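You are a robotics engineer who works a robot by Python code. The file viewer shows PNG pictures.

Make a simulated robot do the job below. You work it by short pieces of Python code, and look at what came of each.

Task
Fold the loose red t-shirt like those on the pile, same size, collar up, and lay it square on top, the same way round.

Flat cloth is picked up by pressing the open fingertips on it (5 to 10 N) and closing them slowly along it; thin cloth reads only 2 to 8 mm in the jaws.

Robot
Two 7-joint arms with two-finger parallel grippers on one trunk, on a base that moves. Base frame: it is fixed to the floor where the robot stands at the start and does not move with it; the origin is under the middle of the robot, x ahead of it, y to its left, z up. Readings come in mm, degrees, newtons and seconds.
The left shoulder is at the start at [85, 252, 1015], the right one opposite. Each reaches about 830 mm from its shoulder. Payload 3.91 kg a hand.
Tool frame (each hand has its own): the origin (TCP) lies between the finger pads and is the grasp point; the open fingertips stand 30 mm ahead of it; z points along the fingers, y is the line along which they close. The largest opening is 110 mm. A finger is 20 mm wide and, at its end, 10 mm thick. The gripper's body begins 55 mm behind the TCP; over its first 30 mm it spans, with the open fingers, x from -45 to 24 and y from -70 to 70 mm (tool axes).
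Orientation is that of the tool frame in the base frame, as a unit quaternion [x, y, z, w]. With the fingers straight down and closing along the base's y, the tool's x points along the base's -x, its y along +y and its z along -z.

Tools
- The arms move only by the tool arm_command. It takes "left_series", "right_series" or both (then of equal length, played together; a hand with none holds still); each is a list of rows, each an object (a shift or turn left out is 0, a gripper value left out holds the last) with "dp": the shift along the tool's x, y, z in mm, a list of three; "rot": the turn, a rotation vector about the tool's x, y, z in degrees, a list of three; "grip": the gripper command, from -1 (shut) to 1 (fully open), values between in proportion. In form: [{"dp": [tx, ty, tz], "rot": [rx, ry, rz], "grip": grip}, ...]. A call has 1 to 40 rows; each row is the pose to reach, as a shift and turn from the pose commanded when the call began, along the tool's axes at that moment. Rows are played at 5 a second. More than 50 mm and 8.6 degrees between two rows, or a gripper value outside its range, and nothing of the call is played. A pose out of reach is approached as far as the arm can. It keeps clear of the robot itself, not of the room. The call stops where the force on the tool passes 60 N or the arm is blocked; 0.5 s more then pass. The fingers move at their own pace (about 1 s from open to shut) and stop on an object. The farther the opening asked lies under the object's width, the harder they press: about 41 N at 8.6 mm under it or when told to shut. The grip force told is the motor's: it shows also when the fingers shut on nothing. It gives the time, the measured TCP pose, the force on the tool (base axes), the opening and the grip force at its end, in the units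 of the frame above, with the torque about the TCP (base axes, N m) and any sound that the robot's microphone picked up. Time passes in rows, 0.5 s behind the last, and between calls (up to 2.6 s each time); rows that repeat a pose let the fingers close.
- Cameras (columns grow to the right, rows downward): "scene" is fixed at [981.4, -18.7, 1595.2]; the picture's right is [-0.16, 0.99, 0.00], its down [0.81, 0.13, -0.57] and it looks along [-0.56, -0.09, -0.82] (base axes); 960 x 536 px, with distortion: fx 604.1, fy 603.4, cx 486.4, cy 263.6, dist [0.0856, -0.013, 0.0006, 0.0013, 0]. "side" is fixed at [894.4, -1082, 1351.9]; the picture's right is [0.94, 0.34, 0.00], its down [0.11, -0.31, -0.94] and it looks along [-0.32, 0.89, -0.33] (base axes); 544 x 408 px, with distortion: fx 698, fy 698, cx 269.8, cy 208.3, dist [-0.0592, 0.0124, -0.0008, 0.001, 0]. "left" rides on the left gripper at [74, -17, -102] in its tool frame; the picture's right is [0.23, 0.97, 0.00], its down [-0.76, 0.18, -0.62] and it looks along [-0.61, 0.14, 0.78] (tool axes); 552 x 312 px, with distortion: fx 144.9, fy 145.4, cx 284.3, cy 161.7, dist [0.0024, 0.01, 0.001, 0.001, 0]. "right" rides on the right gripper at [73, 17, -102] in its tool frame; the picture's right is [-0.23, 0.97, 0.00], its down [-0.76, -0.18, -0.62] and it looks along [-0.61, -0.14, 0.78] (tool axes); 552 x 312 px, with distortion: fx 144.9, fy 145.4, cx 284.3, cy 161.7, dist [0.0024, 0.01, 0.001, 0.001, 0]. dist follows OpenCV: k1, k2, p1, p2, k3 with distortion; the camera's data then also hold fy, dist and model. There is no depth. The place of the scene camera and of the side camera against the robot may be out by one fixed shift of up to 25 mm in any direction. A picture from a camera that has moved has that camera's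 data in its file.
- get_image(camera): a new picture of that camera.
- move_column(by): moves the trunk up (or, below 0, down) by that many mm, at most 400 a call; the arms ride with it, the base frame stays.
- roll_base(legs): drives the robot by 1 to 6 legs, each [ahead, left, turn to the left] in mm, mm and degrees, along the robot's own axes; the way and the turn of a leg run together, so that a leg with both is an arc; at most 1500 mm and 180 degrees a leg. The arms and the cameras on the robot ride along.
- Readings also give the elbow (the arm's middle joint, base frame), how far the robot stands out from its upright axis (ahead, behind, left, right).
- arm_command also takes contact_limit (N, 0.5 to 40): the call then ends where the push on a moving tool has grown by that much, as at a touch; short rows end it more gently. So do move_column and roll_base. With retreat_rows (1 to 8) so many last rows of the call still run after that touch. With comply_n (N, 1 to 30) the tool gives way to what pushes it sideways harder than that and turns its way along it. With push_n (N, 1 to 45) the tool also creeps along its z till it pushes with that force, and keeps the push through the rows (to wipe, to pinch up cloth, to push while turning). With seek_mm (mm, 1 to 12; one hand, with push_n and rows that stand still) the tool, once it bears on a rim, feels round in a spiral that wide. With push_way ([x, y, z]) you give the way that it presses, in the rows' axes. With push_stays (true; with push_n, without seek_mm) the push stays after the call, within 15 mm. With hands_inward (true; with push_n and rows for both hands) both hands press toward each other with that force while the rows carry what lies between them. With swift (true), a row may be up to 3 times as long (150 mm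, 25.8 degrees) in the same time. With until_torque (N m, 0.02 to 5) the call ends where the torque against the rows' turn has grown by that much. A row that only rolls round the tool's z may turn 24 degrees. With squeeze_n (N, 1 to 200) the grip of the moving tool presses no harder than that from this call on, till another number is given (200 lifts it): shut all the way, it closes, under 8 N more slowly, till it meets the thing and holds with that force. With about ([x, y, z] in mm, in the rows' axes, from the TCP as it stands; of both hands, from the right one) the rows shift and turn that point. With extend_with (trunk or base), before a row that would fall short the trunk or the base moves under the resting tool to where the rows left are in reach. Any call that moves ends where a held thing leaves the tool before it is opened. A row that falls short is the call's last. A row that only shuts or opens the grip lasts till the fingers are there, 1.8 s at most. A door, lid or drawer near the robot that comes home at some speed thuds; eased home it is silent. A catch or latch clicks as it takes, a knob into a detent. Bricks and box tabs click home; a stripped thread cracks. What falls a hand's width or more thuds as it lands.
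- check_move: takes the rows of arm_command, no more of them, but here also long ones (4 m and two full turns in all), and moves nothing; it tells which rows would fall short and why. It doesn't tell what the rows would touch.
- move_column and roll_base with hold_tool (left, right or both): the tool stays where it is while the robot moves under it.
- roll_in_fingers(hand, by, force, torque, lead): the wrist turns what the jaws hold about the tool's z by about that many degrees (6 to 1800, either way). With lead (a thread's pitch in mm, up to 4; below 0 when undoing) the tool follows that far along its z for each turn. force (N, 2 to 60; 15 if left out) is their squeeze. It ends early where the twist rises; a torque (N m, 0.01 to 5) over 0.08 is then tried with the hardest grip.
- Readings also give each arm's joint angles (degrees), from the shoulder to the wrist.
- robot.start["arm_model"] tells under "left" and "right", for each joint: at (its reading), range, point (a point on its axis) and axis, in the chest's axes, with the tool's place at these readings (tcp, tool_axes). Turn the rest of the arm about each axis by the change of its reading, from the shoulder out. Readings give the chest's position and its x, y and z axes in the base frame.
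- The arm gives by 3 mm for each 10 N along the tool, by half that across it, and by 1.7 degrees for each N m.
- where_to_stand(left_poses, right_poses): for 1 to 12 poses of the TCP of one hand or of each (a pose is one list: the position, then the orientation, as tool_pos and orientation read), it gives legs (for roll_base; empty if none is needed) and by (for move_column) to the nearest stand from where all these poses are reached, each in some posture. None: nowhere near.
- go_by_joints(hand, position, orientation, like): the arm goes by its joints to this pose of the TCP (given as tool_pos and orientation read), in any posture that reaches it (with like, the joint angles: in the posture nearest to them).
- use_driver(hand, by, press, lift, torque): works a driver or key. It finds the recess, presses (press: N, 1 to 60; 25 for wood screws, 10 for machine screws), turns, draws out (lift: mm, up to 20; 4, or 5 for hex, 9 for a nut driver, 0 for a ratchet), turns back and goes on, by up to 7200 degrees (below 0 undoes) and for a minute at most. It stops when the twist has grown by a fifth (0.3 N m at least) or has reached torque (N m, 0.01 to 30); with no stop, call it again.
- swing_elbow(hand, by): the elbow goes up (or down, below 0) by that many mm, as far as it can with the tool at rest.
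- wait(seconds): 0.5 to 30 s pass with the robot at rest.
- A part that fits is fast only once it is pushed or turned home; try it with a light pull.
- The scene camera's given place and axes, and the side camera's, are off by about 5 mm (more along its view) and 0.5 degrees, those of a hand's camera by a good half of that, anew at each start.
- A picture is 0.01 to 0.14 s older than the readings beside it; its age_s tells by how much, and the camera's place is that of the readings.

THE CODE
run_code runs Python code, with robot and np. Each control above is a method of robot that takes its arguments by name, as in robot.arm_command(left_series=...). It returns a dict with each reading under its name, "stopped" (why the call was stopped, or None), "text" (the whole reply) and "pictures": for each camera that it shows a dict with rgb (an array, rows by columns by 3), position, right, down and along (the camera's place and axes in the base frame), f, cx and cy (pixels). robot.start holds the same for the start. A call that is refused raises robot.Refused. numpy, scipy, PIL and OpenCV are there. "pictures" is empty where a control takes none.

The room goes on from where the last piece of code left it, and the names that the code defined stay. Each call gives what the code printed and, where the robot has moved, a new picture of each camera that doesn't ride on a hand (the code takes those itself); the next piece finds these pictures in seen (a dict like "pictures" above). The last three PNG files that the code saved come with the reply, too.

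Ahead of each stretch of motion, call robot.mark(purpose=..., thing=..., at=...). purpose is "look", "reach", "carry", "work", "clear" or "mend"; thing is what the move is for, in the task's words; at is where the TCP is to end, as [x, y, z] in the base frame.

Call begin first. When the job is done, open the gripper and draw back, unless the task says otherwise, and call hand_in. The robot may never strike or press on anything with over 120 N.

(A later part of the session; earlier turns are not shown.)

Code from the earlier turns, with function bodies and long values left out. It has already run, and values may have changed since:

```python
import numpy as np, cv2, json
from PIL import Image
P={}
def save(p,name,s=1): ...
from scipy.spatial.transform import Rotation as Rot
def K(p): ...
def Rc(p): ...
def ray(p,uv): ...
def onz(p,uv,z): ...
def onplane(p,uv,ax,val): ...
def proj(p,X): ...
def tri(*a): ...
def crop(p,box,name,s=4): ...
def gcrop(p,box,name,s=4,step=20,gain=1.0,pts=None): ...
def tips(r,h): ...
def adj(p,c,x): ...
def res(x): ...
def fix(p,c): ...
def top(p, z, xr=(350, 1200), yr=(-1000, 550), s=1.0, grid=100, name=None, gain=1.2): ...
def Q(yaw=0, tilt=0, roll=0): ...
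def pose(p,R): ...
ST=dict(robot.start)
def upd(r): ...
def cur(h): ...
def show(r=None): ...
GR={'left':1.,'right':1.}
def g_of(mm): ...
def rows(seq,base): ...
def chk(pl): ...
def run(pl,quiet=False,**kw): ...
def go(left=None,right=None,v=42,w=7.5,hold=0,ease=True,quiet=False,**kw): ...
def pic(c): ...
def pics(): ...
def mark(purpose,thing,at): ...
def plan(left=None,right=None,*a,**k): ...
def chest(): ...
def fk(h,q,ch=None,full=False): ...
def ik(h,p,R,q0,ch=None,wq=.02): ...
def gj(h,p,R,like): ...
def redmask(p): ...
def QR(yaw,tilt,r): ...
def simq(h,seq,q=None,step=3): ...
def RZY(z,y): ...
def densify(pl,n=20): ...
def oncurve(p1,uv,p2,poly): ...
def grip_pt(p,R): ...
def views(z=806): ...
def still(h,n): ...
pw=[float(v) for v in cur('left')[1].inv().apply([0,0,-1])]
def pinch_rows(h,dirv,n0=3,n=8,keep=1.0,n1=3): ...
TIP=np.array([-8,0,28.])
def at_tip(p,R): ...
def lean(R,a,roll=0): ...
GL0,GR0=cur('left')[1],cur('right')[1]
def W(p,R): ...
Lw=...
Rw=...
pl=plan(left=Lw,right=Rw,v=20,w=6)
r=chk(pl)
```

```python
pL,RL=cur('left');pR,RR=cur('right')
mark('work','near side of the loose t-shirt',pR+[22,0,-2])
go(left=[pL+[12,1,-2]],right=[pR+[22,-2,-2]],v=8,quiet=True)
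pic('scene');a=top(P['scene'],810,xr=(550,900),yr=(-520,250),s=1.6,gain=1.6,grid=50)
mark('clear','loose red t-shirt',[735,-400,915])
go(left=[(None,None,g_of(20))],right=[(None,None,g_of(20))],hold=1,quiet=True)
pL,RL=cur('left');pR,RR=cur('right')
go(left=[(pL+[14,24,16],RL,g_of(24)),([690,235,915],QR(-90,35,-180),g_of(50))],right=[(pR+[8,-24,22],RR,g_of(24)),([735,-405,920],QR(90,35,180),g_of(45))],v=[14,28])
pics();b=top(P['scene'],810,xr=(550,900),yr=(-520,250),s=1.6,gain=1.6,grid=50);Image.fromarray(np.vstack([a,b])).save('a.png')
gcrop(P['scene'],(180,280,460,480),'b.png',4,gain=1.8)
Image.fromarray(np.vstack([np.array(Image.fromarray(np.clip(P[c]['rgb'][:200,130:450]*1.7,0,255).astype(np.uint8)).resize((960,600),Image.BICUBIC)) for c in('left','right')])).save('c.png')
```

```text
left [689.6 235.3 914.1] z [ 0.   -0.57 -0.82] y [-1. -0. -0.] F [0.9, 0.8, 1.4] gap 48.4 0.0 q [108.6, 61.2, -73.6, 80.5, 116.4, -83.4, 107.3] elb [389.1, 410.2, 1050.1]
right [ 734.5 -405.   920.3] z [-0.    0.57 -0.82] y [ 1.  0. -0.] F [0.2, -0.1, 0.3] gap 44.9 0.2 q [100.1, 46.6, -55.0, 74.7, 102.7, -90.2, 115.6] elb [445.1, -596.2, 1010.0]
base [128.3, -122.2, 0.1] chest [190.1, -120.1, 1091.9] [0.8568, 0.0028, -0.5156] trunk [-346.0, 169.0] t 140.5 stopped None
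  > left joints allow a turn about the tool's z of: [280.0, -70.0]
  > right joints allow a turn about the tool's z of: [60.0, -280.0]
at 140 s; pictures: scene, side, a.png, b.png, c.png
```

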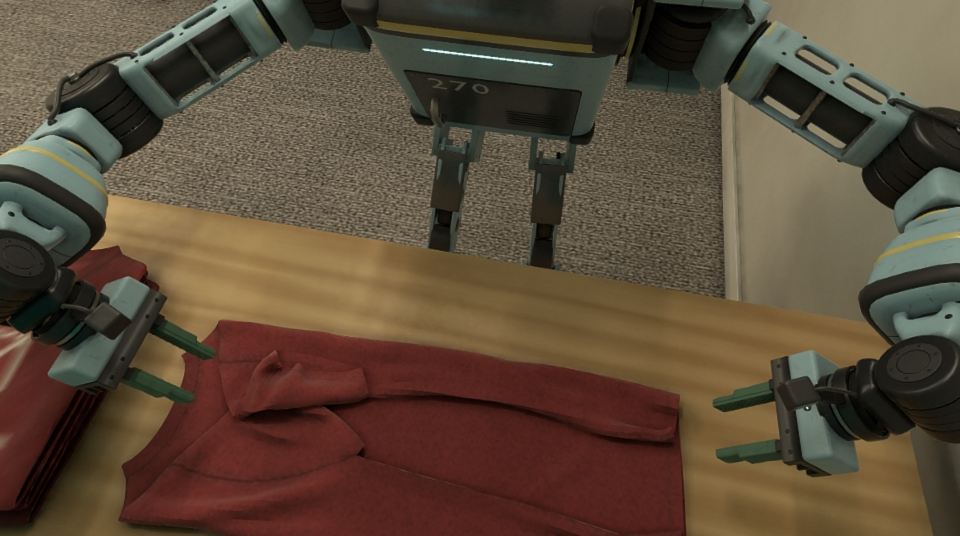

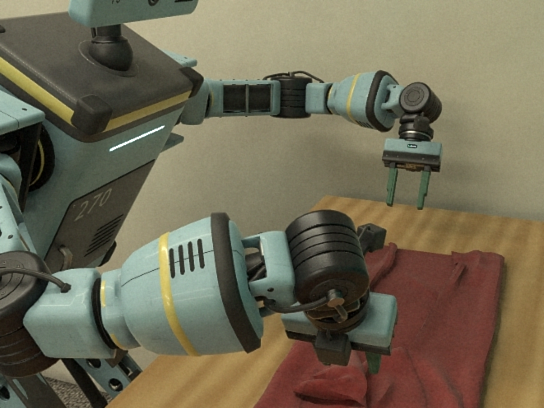

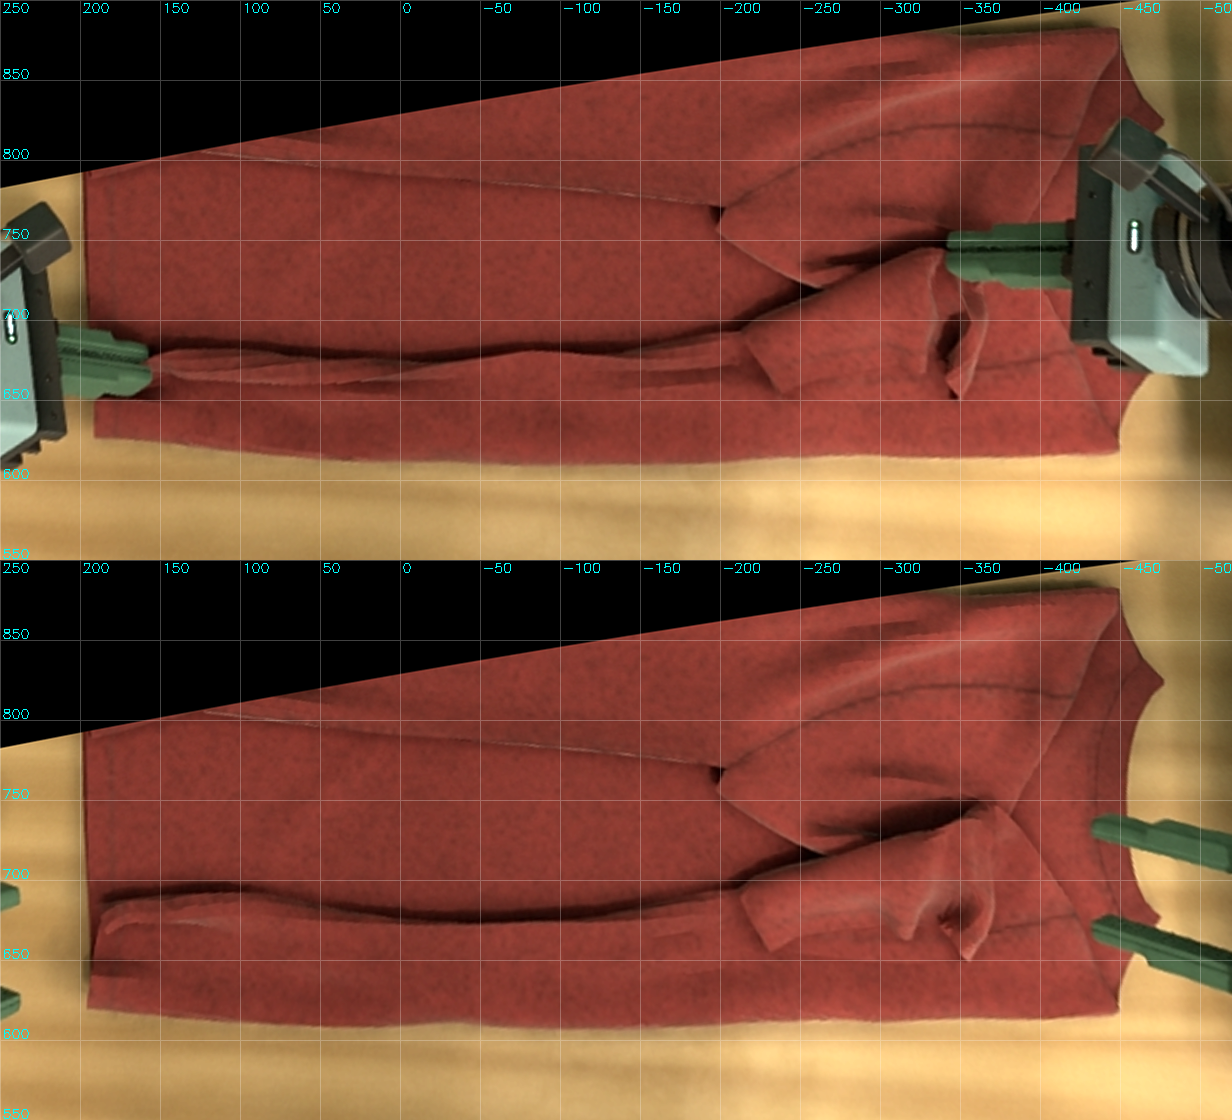

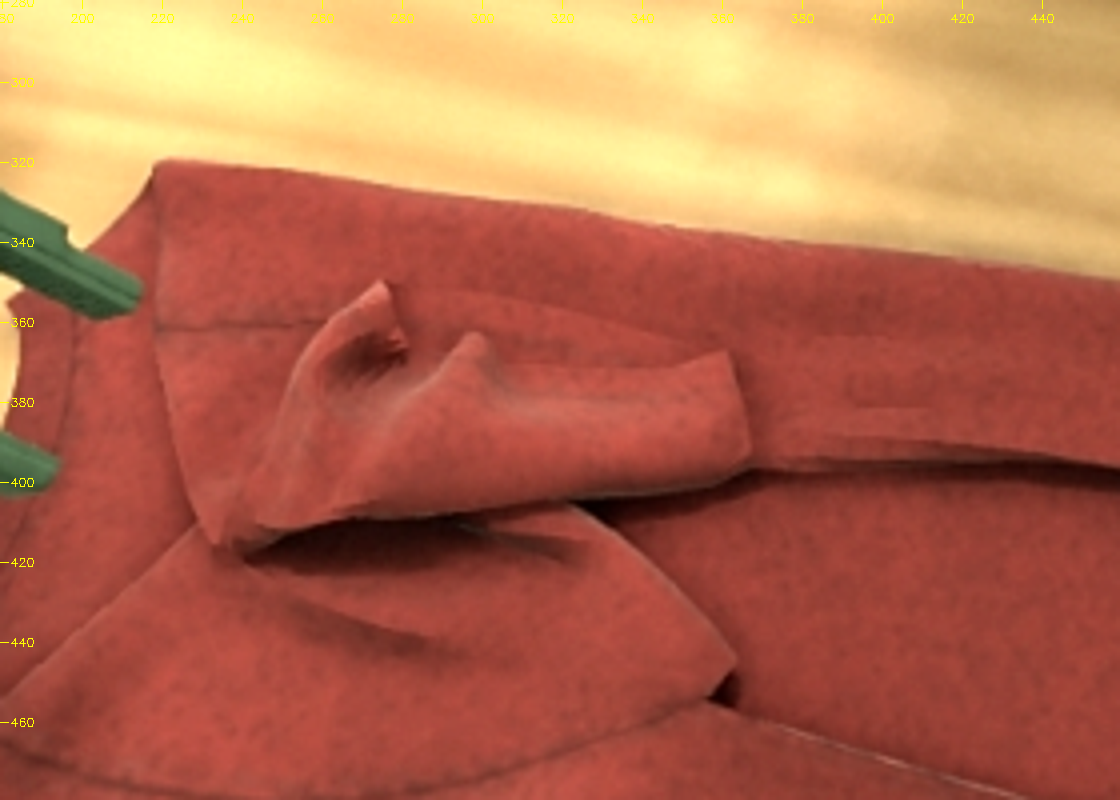

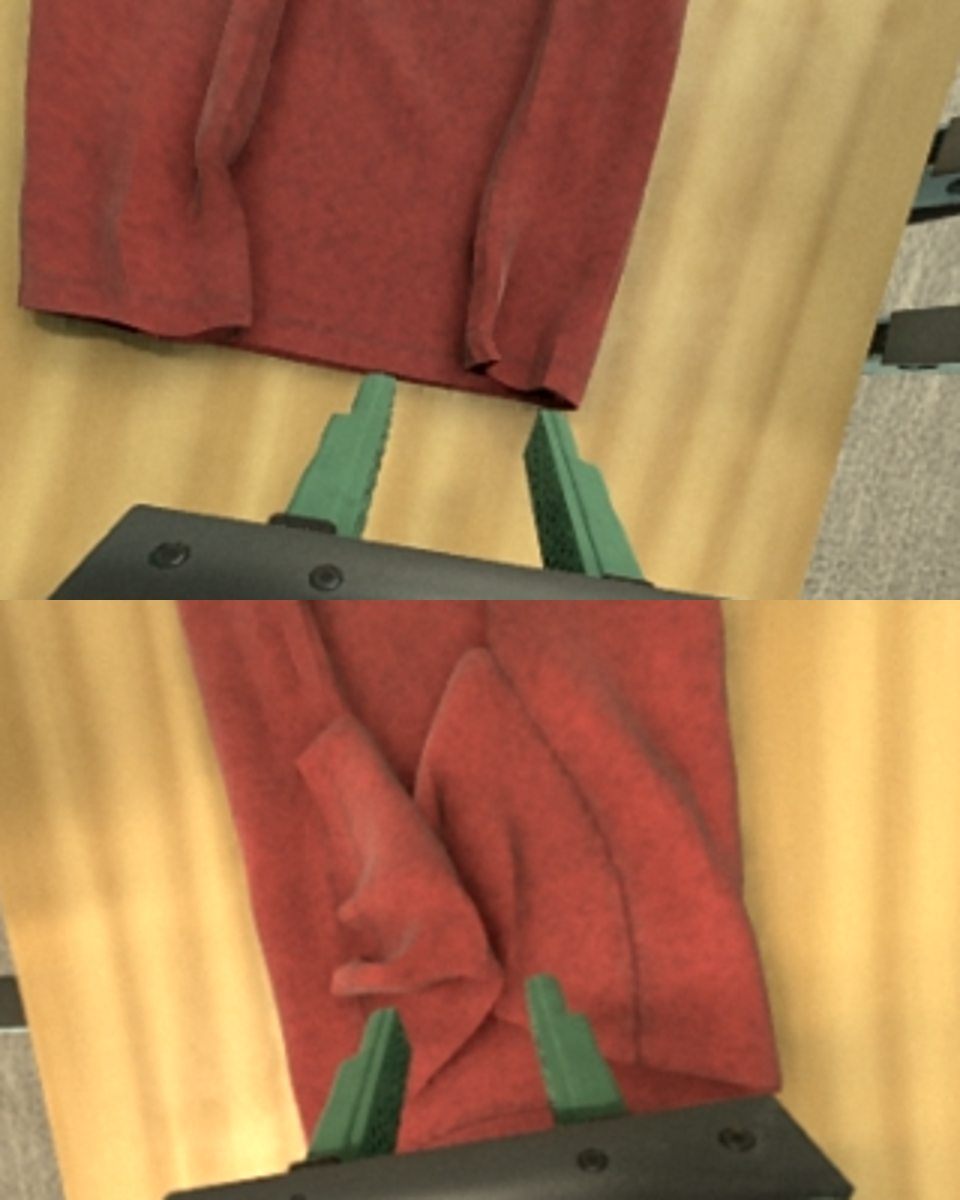

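```python
S,D,L,Rr=P['scene'],P['side'],P['left'],P['right']
for n,a,b in[('tip',(275,350),(241,126)),('tip2',(280,364),(243,121)),('knob',(297,363),(243,104)),('U',(361,367),(229,55)),('pit',(367,394),(245,39)),('apex',(243,412),(296,126)),('mid',(253,372),(262,130))]: print(n,tri((S,a),(Rr,b)))
gcrop(Rr,(210,20,340,180),'a.png',7,gain=1.7)
gcrop(D,(250,330,470,408),'b.png',6,gain=1.8)
```

```text
tip (array([ 660.3, -346.6,  826.7]), [3.1, 3.1])
tip2 (array([ 668.1, -337.8,  816.8]), [3.2, 3.2])
knob (array([ 670.5, -313.1,  822.4]), [1.7, 1.7])
U (array([ 659.6, -229.9,  813.6]), [2.6, 2.6])
pit (array([ 691.9, -212.2,  810.2]), [0.4, 0.4])
apex (array([ 744.4, -361.4,  814. ]), [3.1, 3.1])
mid (array([ 695.6, -360.7,  832.4]), [1.4, 1.4])
at 140 s; pictures: a.png, b.png
```

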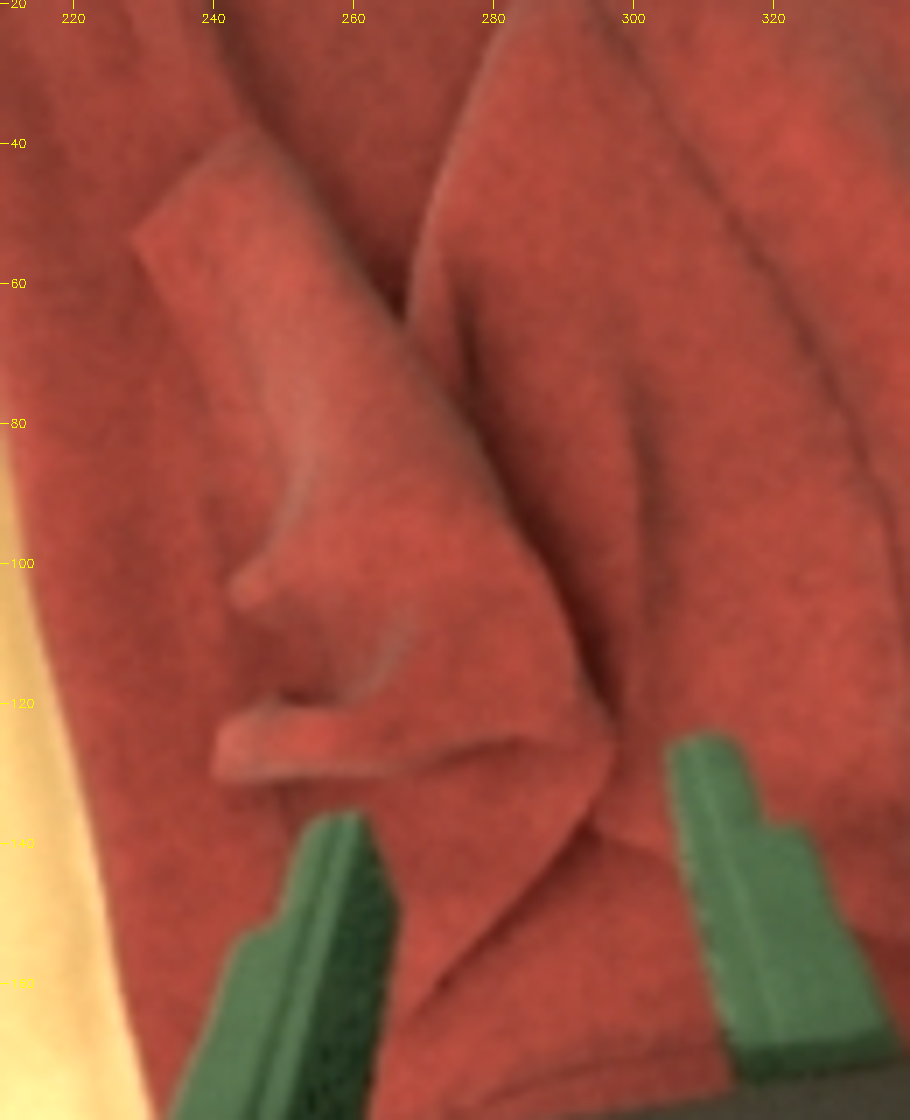

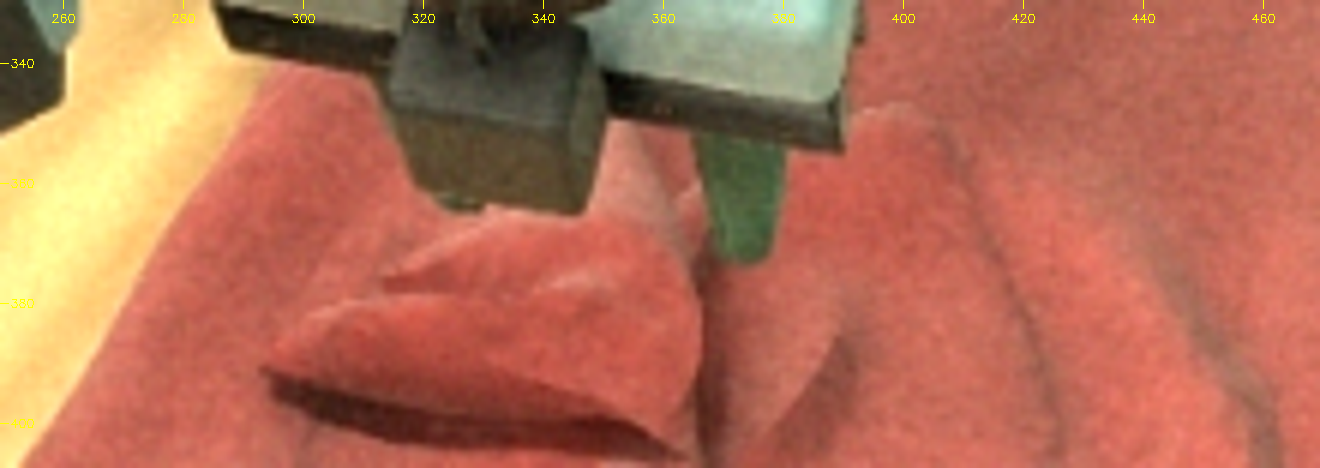

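```python
mark('reach','sleeve of the loose t-shirt',[658,-351,843])
G=Q(0,30)
pl=plan(right=[([560,-372,915],Q(-50,10),g_of(40)),([490,-351,890],G,g_of(38))],v=30);r=chk(pl);simq('right',pl['right'],step=5)
```

```text
18 rows: right hand would fall short: row 14, 15, 16, 17, 18 (row 14: joint 4 at its end (1 is at the shoulder); short by 13.0 mm and 7.0 degrees; the last pose is in reach with the trunk moved by 150.0 mm; with extend_with the robot looks for a place from which the rows are in reach)
[ 636. -388.  919.] [101.  55. -60. 106.  92. -96. 119.] 0.0 elb [ 414. -629. 1022.]
[ 553. -370.  914.] [ 104.   54.  -67.  131.   78. -108.  119.] 0.0 elb [ 419. -626. 1031.]
[ 502. -356.  899.] [ 105.   57.  -73.  143.   69. -102.   96.] 28.6 elb [ 408. -635. 1033.]
[ 490. -351.  890.] [107.  59. -78. 143.  67. -95.  82.] 49.5 elb [ 401. -642. 1040.]
at 140 s; pictures: scene, side
```

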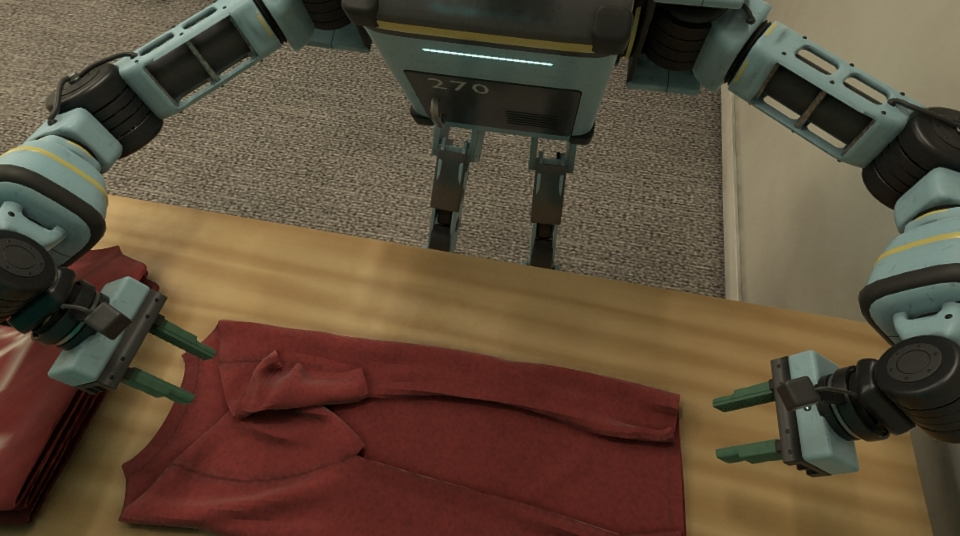

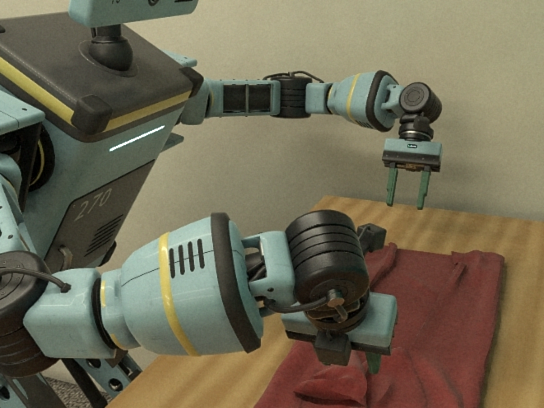

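```python
mark('reach','sleeve of the loose t-shirt',[658,-351,843])
r=upd(robot.roll_base(legs=[[90,0,0]],hold_tool='right'));print(r['stopped'],ST['robot x, y, heading'],cur('right')[0])
G=Q(0,28)
pl=plan(right=[([662,-353,885],Q(-8,24),g_of(38)),([660,-351,862],G)],v=30);r=chk(pl)
full=plan(right=[([662,-353,885],Q(-8,24)),([660,-351,843],G),([735,-340,905],Q(8,5)),([810,-322,855],Q(12,-18))],v=30);chk(full);simq('right',full['right'],step=6)
if 'every' in r['text']:
    run(pl);pics();gcrop(P['right'],(170,30,400,200),'a.png',5,gain=1.7,pts=proj(P['right'],[[660,-347,827],[696,-360,832],[670,-313,822]]));gcrop(P['side'],(250,300,470,408),'b.png',6,gain=1.8)
```

```text
None [224.2, -123.6, 0.2] [ 735.  -405.2  920. ]
17 rows: every row is in reach
23 rows: every row is in reach
[ 695. -378.  916.] [ 96.  59. -56. 115.  92. -92. 111.] 0.0 elb [ 480. -644. 1015.]
[ 667. -358.  897.] [ 99.  57. -65. 132.  69. -97.  91.] 0.0 elb [ 494. -635. 1016.]
[ 710. -344.  893.] [102.  50. -68. 120.  73. -97.  59.] 0.0 elb [ 524. -610. 1018.]
[ 810. -322.  855.] [ 107.   23.  -72.   64.   82. -111.   28.] 0.1 elb [ 609. -477. 1016.]
left [780.8 235.5 914. ] z [ 0.   -0.57 -0.82] y [-1. -0. -0.] F [1.0, 0.7, 1.6] gap 48.4 0.1 q [108.7, 61.1, -73.6, 80.4, 116.4, -83.4, 107.4] elb [479.1, 410.1, 1050.0]
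right [ 660.1 -351.   862.3] z [ 0.47  0.   -0.88] y [0. 1. 0.] F [1.0, -0.3, -0.2] gap 38.9 0.0 q [93.6, 59.4, -71.4, 139.6, 49.9, -90.1, 75.9] elb [476.2, -643.1, 1000.9]
base [224.4, -123.6, 0.2] chest [280.8, -119.6, 1091.8] [0.8568, 0.0028, -0.5157] trunk [-345.0, 169.0] t 146.8 stopped None
  > right joints allow a turn about the tool's z of: [120.0, -260.0]
at 147 s; pictures: scene, side, a.png, b.png
```

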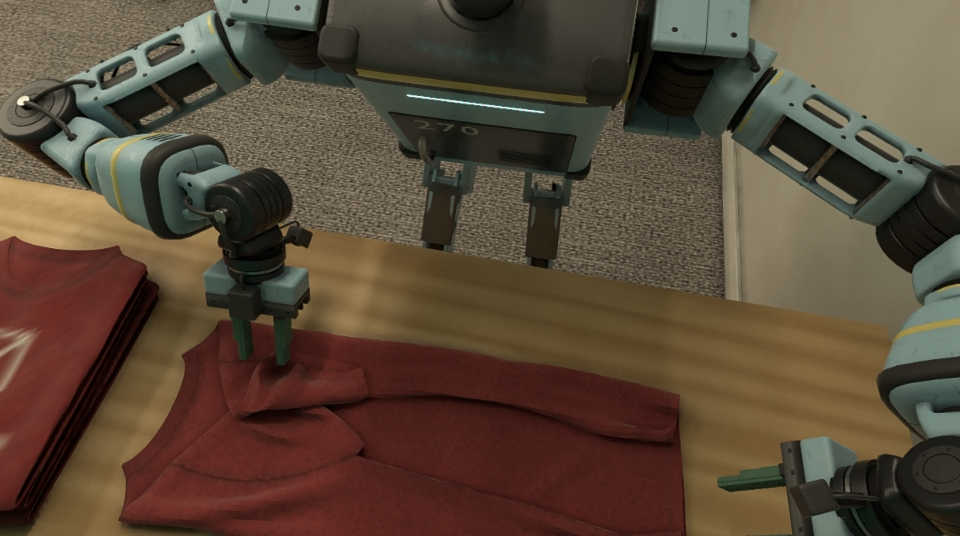

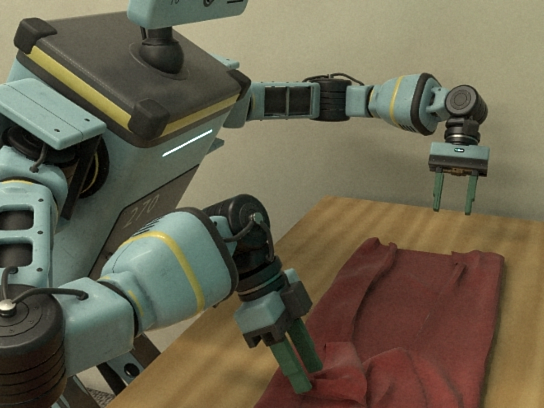

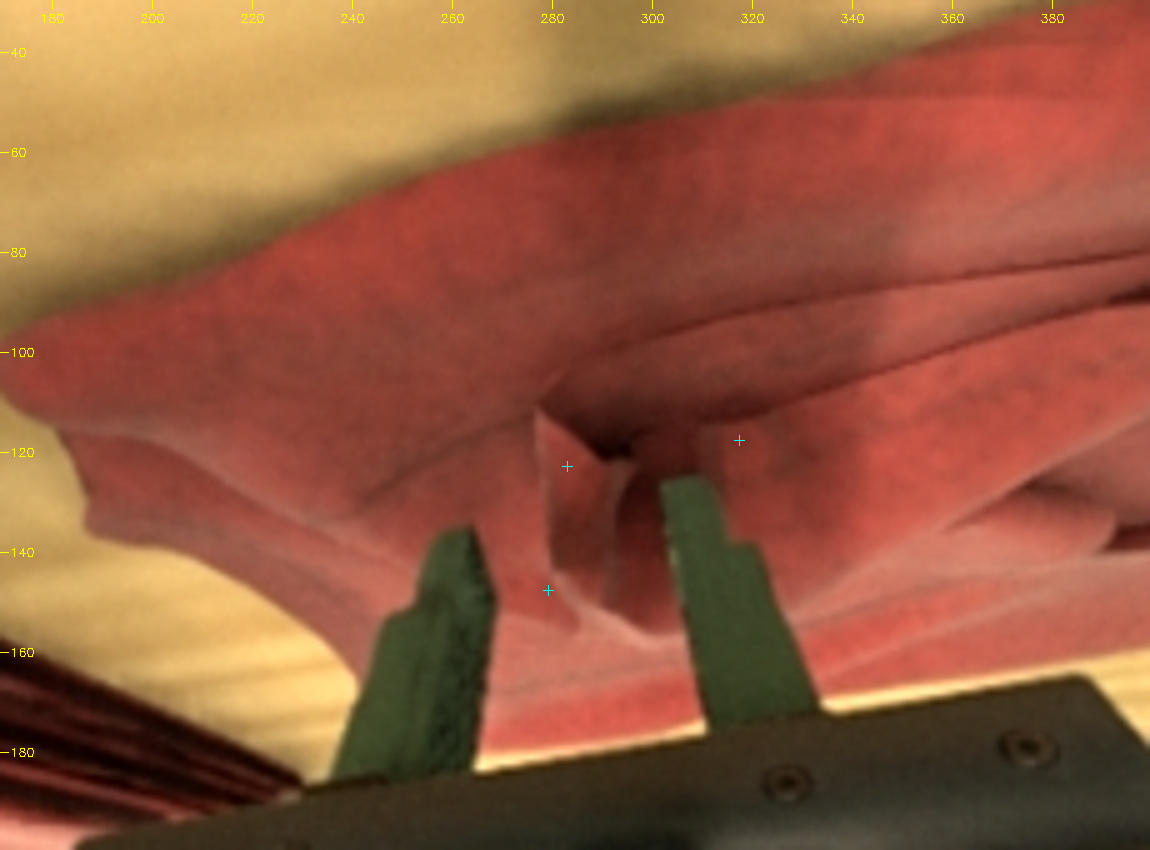

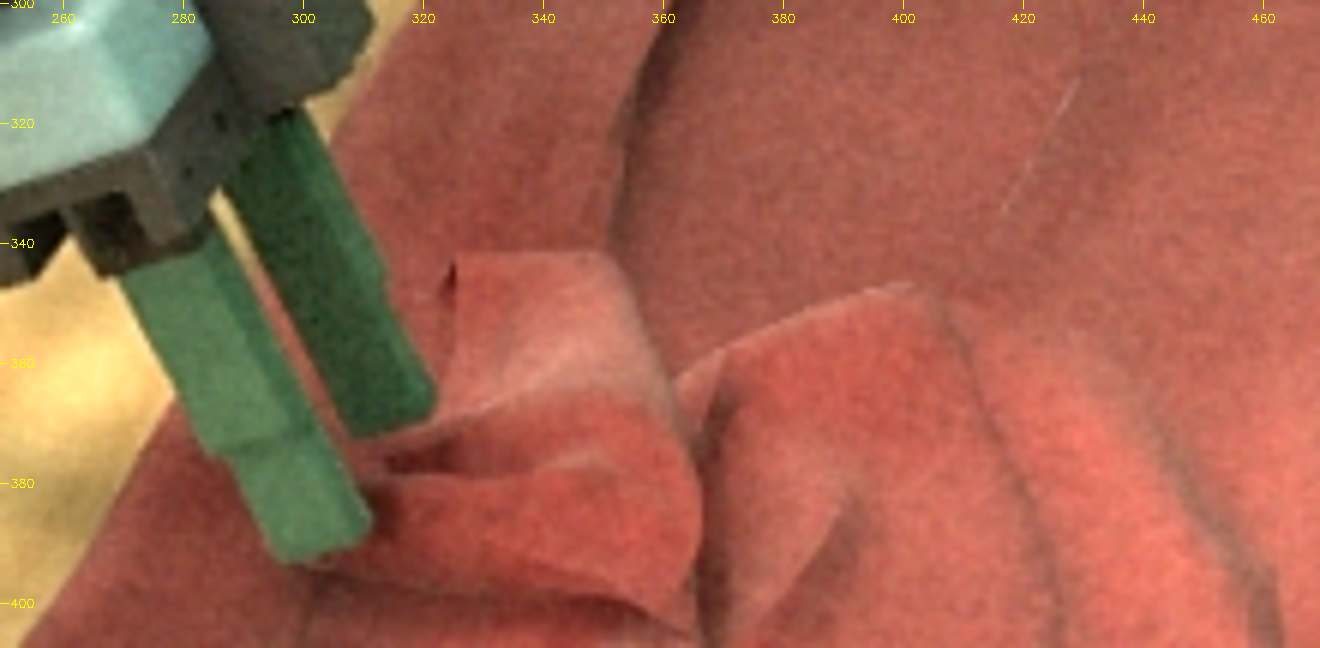

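```python
go(right=[[660,-350,843]],v=10,quiet=True)
go(right=[(None,None,-1)],hold=1,quiet=True);print(ST['right_finger_gap'],ST['right_wrist_force'])
if ST['right_finger_gap']>1.2:
    mark('work','sleeve of the loose t-shirt',[806,-324,858])
    go(right=[([680,-348,875],Q(2,22)),([740,-338,898],Q(8,4)),([785,-328,882],Q(11,-10)),([806,-324,858],Q(12,-17))],v=18,w=6)
pics();top(P['scene'],812,xr=(550,900),yr=(-520,0),s=2.4,gain=1.6,grid=50,name='a.png');gcrop(P['right'],(130,0,450,200),'b.png',4,gain=1.7);gcrop(P['side'],(250,260,520,408),'c.png',5,gain=1.8)
```

```text
2.6 [1.2, -0.2, -0.2]
left [780.7 235.5 914.1] z [ 0.   -0.57 -0.82] y [-1. -0. -0.] F [0.9, 0.8, 1.5] gap 48.4 0.1 q [108.7, 61.1, -73.6, 80.4, 116.4, -83.4, 107.4] elb [479.9, 410.1, 1049.7]
right [ 805.6 -323.2  858.8] z [-0.28 -0.06 -0.96] y [-0.21  0.98  0.  ] F [-0.7, 0.4, 0.1] gap 2.6 40.8 q [112.5, 26.2, -81.9, 67.7, 89.7, -105.6, 30.1] elb [608.0, -491.1, 1039.0]
base [224.4, -123.6, 0.2] chest [280.7, -119.7, 1091.9] [0.8569, 0.0028, -0.5155] trunk [-345.0, 169.0] t 151.6 stopped None
  > right joints allow a turn about the tool's z of: [140.0, -200.0]
at 152 s; pictures: scene, side, a.png, b.png, c.png
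```

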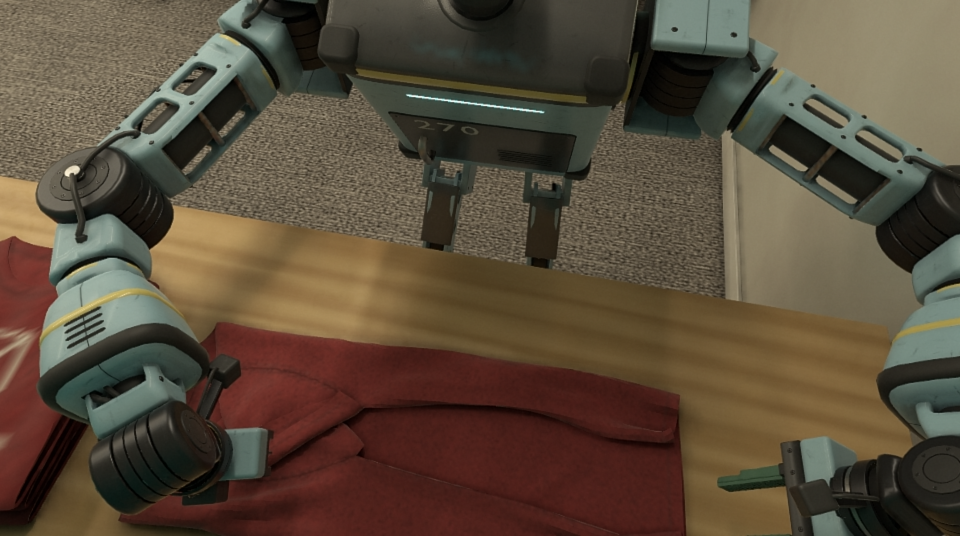

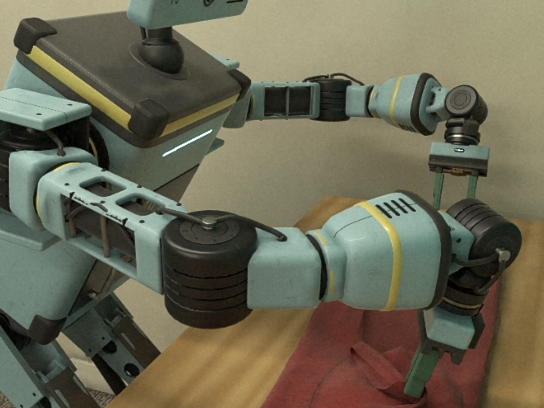

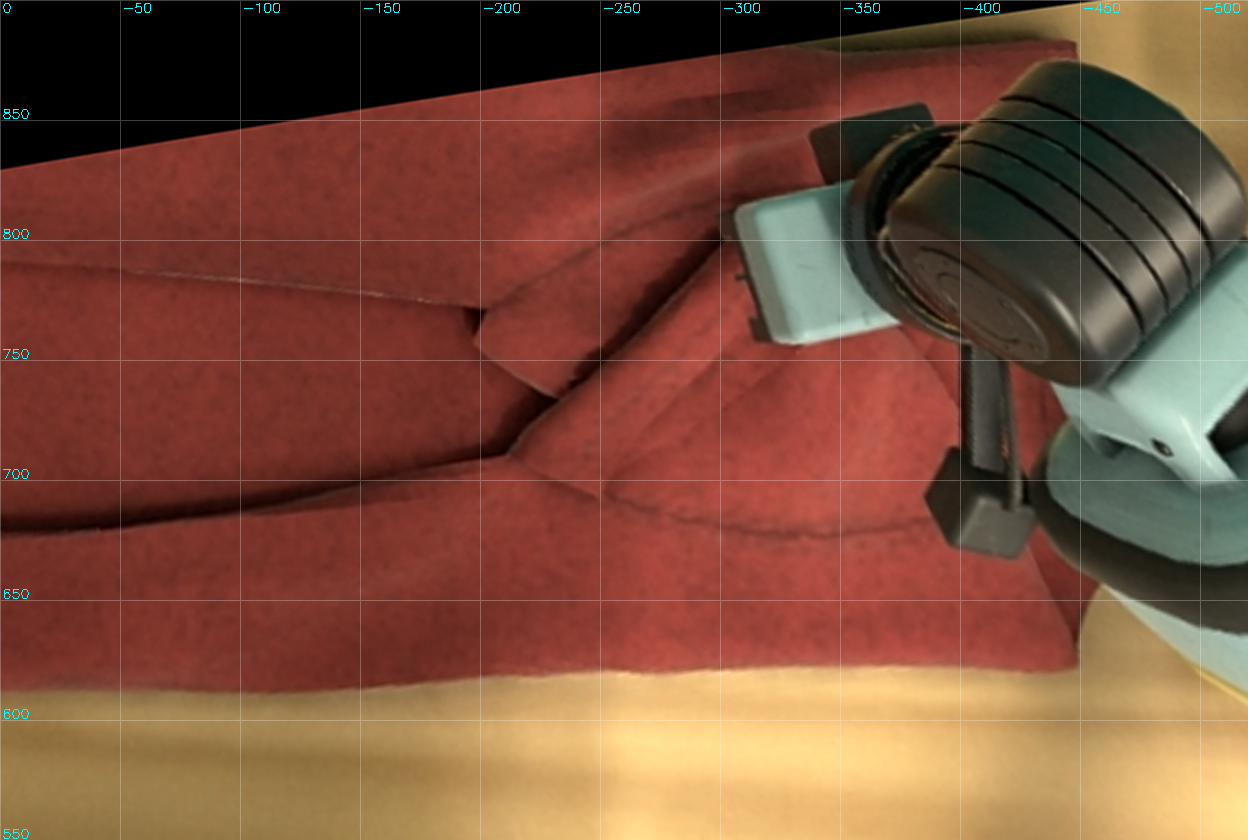

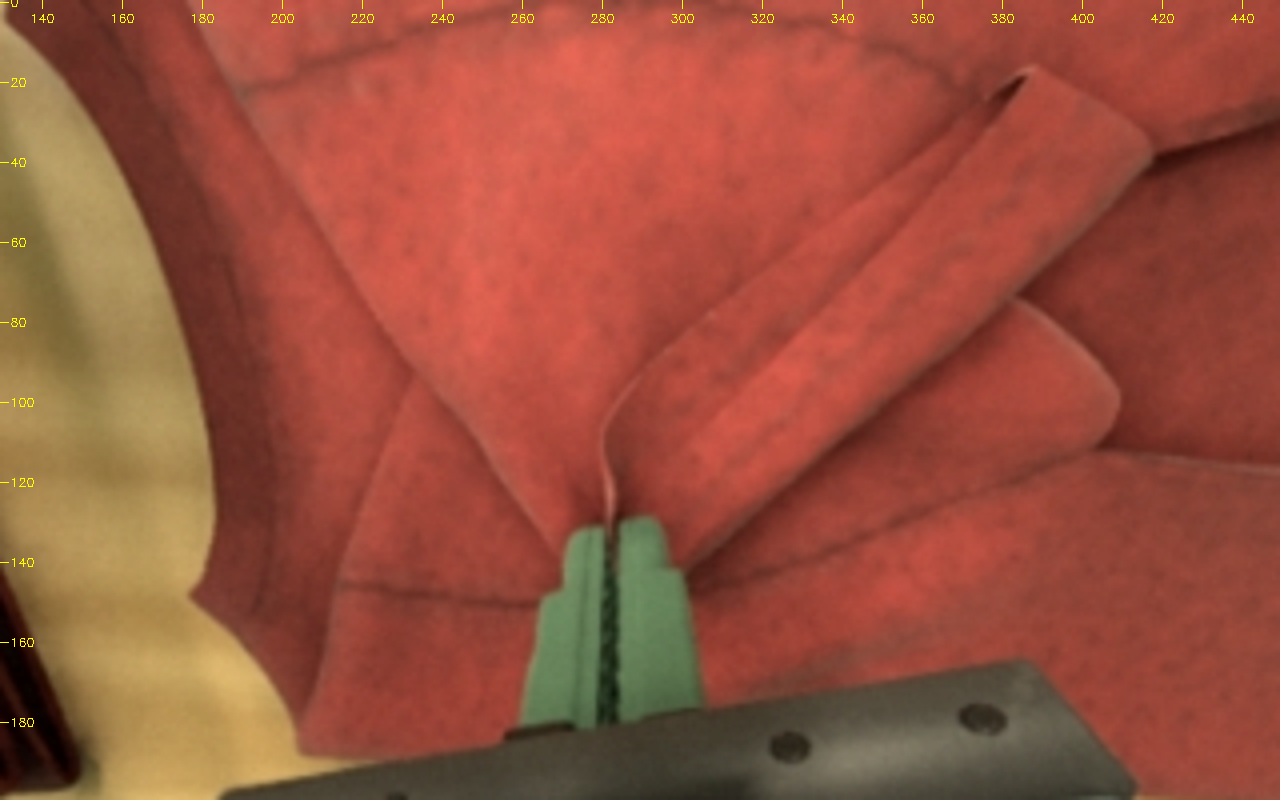

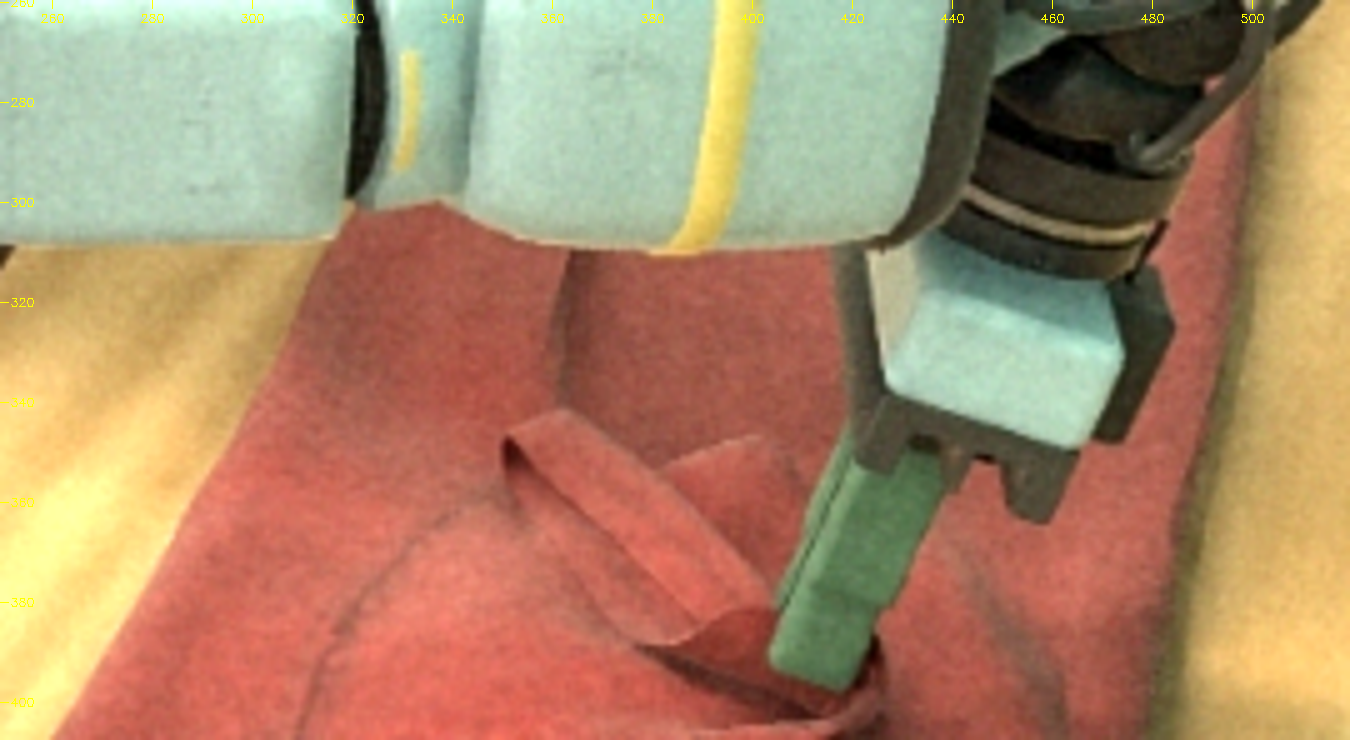

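```python
mark('clear','sleeve of the loose t-shirt',[790,-300,910])
p,R=cur('right')
go(right=[p+[-8,-3,-8]],v=8,quiet=True)
go(right=[(None,None,g_of(24))],hold=1,quiet=True)
# hands go to their places relative to the base, which then steps over
B1=np.array([310,-50,0.]);db=B1-np.array([224,-120,0.])
GH=Q(0,0,-6);print(GH.apply([0,0,1]),GH.apply([0,1,0]))
Lt=np.array([855,190,885.]);Rt=np.array([650,187,885.])
Lw=[([780,230,925],QR(-100,28,-180),g_of(46)),([775,170,915],Q(40,0,-6),g_of(42)),(Lt-db,GH,g_of(42))]
Rw=[([796,-322,900],Q(10,-12),g_of(28)),([640,-100,930],Q(4,0,-3),g_of(42)),(Rt-db,GH,g_of(42))]
pl=plan(left=Lw,right=Rw,v=40);r=chk(pl);simq('left',pl['left'],step=5);simq('right',pl['right'],step=5);
```

```text
[ 0.         -0.10452846 -0.9945219 ] [ 0.          0.9945219  -0.10452846]
17 rows: right hand would fall short: row 14, 15, 16, 17 (row 14: the arm would meet the robot's body; short by 10.0 mm and 0.0 degrees; no clear posture reaches the last pose from here; it does with the base 0.0 mm ahead and 100.0 to the left; it does with the tool turned by [30.0, 0.0, 0.0] degrees about the base axes; with extend_with the robot looks for a place from which the rows are in reach)
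[779. 215. 924.] [115.  56. -77.  84. 105. -92.  96.] 0.0 elb [ 507.  392. 1065.]
[775. 169. 915.] [117.  52. -81.  97.  89. -90.  84.] 0.0 elb [ 524.  378. 1071.]
[770. 129. 892.] [115.  47. -82.  97.  90. -89.  56.] 0.0 elb [ 542.  358. 1060.]
[769. 120. 885.] [115.  46. -82.  96.  90. -89.  49.] 0.0 elb [ 547.  353. 1057.]
[ 763. -279.  917.] [ 116.   30.  -78.   89.   91. -105.   51.] 0.0 elb [ 601. -512. 1059.]
[638. -96. 930.] [ 117.    8.  -79.  103.   88. -104.   91.] 0.0 elb [ 632. -390. 1064.]
[574.  77. 898.] [121. -22. -89.  77.  91. -95.  99.] 1.7 elb [ 594. -216. 1084.]
[564. 117. 885.] [120. -22. -90.  78.  89. -89. 101.] 30.3 elb [ 594. -216. 1074.]
at 154 s; pictures: scene, side
```

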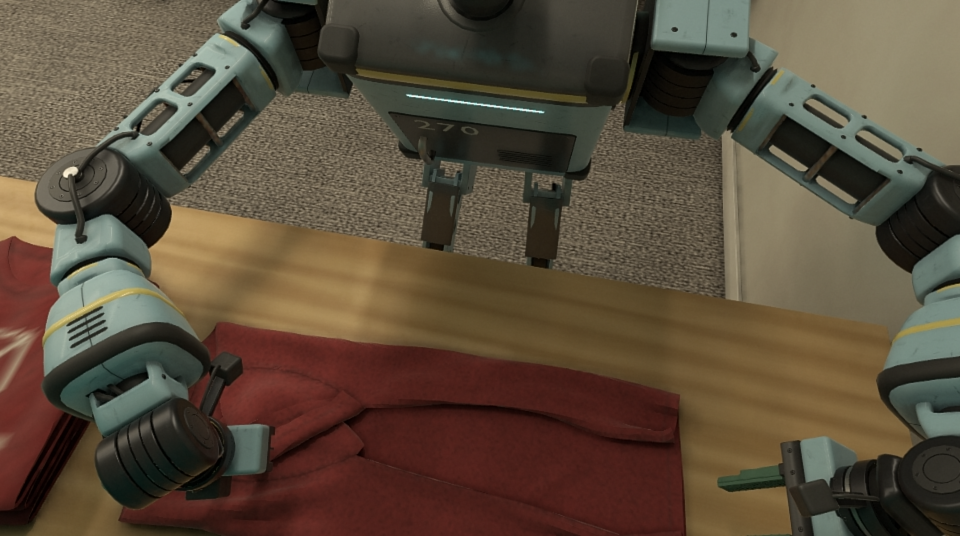

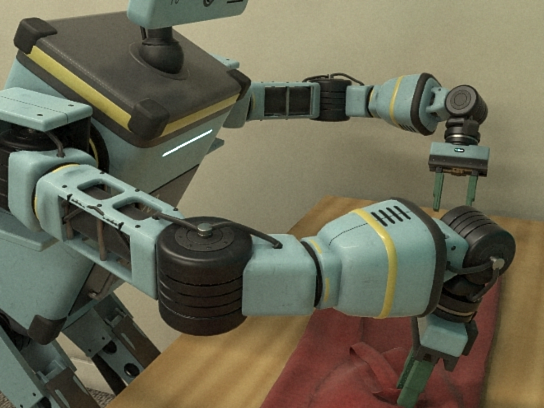

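```python
def base_now():
    c,C=chest();yaw=np.arctan2(C[1,0],C[0,0]);off=np.array(ST['robot x, y, heading'][:2])
    return np.array([c[0]-58.5*np.cos(yaw),c[1]-58.5*np.sin(yaw),np.degrees(yaw)])
def Tb(b): return Rot.from_euler('z',b[2],degrees=True),np.array([b[0],b[1],0.])
def to_now(p,R,b):
    # world pose that the hand must take now so that it ends at p,R once the base stands at b
    R1,t1=Tb(b);R0,t0=Tb(base_now());D=R0*R1.inv();return D.apply(np.array(p,float)-t1)+t0,D*R
def leg_to(b):
    b0=base_now();th=np.radians(b[2]-b0[2]);d=Rot.from_euler('z',-b0[2],degrees=True).apply([b[0]-b0[0],b[1]-b0[1],0])[:2]
    if abs(th)<1e-3: return [float(d[0]),float(d[1]),float(np.degrees(th))]
    V=np.array([[np.sin(th),-(1-np.cos(th))],[1-np.cos(th),np.sin(th)]])/th;v=np.linalg.solve(V,d);return [float(v[0]),float(v[1]),float(np.degrees(th))]
print(base_now())
B1=[312,-50,15]
def N(p,R,g=None,b=None): a,c=to_now(p,R,b or B1);return (a,c,g)
Lt=np.array([855,192,885.]);Rt=np.array([650,188,885.])
Lw=[([780,230,925],QR(-100,28,-180),g_of(46)),([790,130,915],Q(30,0,-6),g_of(42)),N(Lt,GH,g_of(42))]
Rw=[([796,-322,900],Q(10,-12),g_of(28)),([680,-130,925],Q(-4,0,-3),g_of(42)),N(Rt,GH,g_of(42))]
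print(Lw[-1][0],Rw[-1][0],leg_to(B1))
pl=plan(left=Lw,right=Rw,v=40);r=chk(pl)
GM=Q(0,0,10)
full=plan(left=Lw+[N(Lt-[0,0,52],GH),N([855,120,960],Q(0,0,0)),N([855,30,1055],GM)],right=Rw+[N(Rt-[0,0,52],GH),N([650,120,960],Q(0,0,0)),N([650,30,1055],GM)],v=40);chk(full)
simq('left',full['left'],step=5);simq('right',full['right'],step=5);
```

```text
[ 2.22300312e+02 -1.19891175e+02  1.87240443e-01]
[809.12448625 -24.75764317 885.        ] [609.91471406  23.78580813 885.        ] [98.42275767300123, 57.58502815810044, 14.812759557032551]
18 rows: every row is in reach
27 rows: every row is in reach
[781. 213. 924.] [115.  55. -77.  83. 106. -92.  94.] 0.0 elb [ 510.  389. 1064.]
[789. 142. 916.] [118.  47. -81.  92.  92. -91.  79.] 0.0 elb [ 545.  357. 1071.]
[805.   9. 902.] [118.  28. -83.  83.  90. -90.  56.] 0.0 elb [ 605.  262. 1066.]
[806. -38. 860.] [115.  20. -86.  78.  87. -88.  43.] 0.0 elb [ 619.  217. 1050.]
[ 776. -152. 1027.] [ 133.   -2.  -83.   62.   93. -106.   50.] 0.0 elb [ 621.   89. 1153.]
[ 768. -181. 1055.] [ 137.  -10.  -83.   53.   93. -110.   49.] 0.0 elb [ 607.   46. 1172.]
[ 776. -290.  913.] [ 116.   30.  -78.   85.   90. -105.   49.] 0.0 elb [ 601. -512. 1059.]
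[ 690. -149.  925.] [ 116.   16.  -79.  100.   88. -103.   86.] 0.0 elb [ 626. -435. 1060.]
[623.  -6. 908.] [ 116.   -8.  -82.   88.   86. -103.  106.] 0.0 elb [ 623. -296. 1057.]
[607.  11. 860.] [111. -10. -86.  87.  82. -98. 112.] 0.0 elb [ 617. -284. 1029.]
[ 577.  -99. 1027.] [ 122.   10.  -66.  115.   98. -105.  122.] 0.0 elb [ 631. -400. 1099.]
[ 570. -129. 1055.] [ 123.   15.  -61.  120.  102. -106.  122.] 0.0 elb [ 627. -431. 1107.]
at 154 s; pictures: scene, side
```

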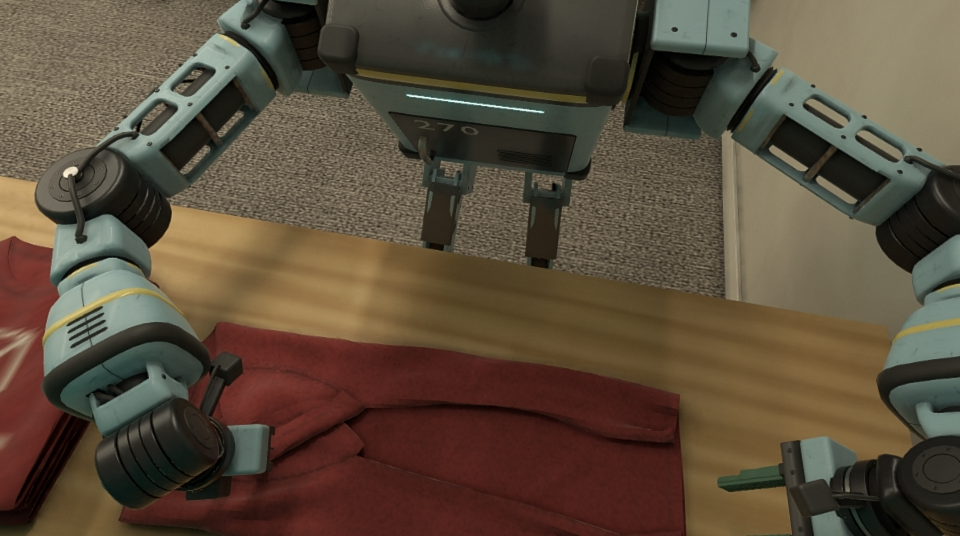

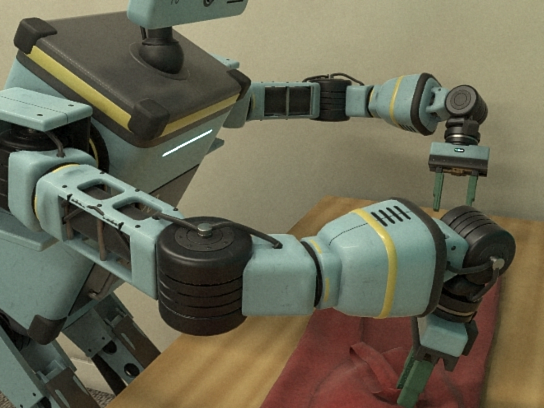

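```python
Lw=[([790,228,920],QR(-105,25,-180),g_of(46)),([825,205,905],Q(35,0,-6),g_of(44)),(Lt,GH,g_of(42))]
pl=plan(left=Lw,right=Rw,v=40);r=chk(pl)
if 'every' in r['text']:
    mark('reach','hem of the loose t-shirt',[650,188,835])
    run(pl,quiet=True)
    r=upd(robot.roll_base(legs=[leg_to(B1)],hold_tool='left'));show(r);print(base_now())
    pics();top(P['scene'],810,xr=(550,900),yr=(-520,280),s=1.6,gain=1.6,grid=50,name='a.png')
    a=top(P['left'],808,xr=(560,960),yr=(0,330),s=2,gain=1.6,grid=50);b=top(P['right'],808,xr=(560,960),yr=(0,330),s=2,gain=1.6,grid=50);Image.fromarray(np.hstack([a,b])).save('b.png')
```

```text
16 rows: every row is in reach
left [853.1 191.1 885.4] z [-0.   -0.1  -0.99] y [ 0.    0.99 -0.1 ] F [-0.1, 0.0, 0.4] gap 42.4 0.0 q [116.0, 22.0, -83.2, 78.0, 89.1, -90.1, 40.7] elb [601.9, 388.0, 1056.0]
right [648.3 187.1 883.6] z [ 0.01 -0.11 -0.99] y [ 0.    0.99 -0.11] F [-0.4, 0.0, 0.0] gap 41.6 0.0 q [117.5, -13.4, -88.1, 82.4, 88.0, -98.1, 110.9] elb [727.0, -91.1, 1061.9]
base [309.4, -47.8, 14.9] chest [366.9, -35.8, 1091.4] [0.8279, 0.2201, -0.5158] trunk [-345.0, 170.0] t 160.3 stopped None
[310.36382478 -50.83033237  14.88790326]
at 160 s; pictures: scene, side, a.png, b.png
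```

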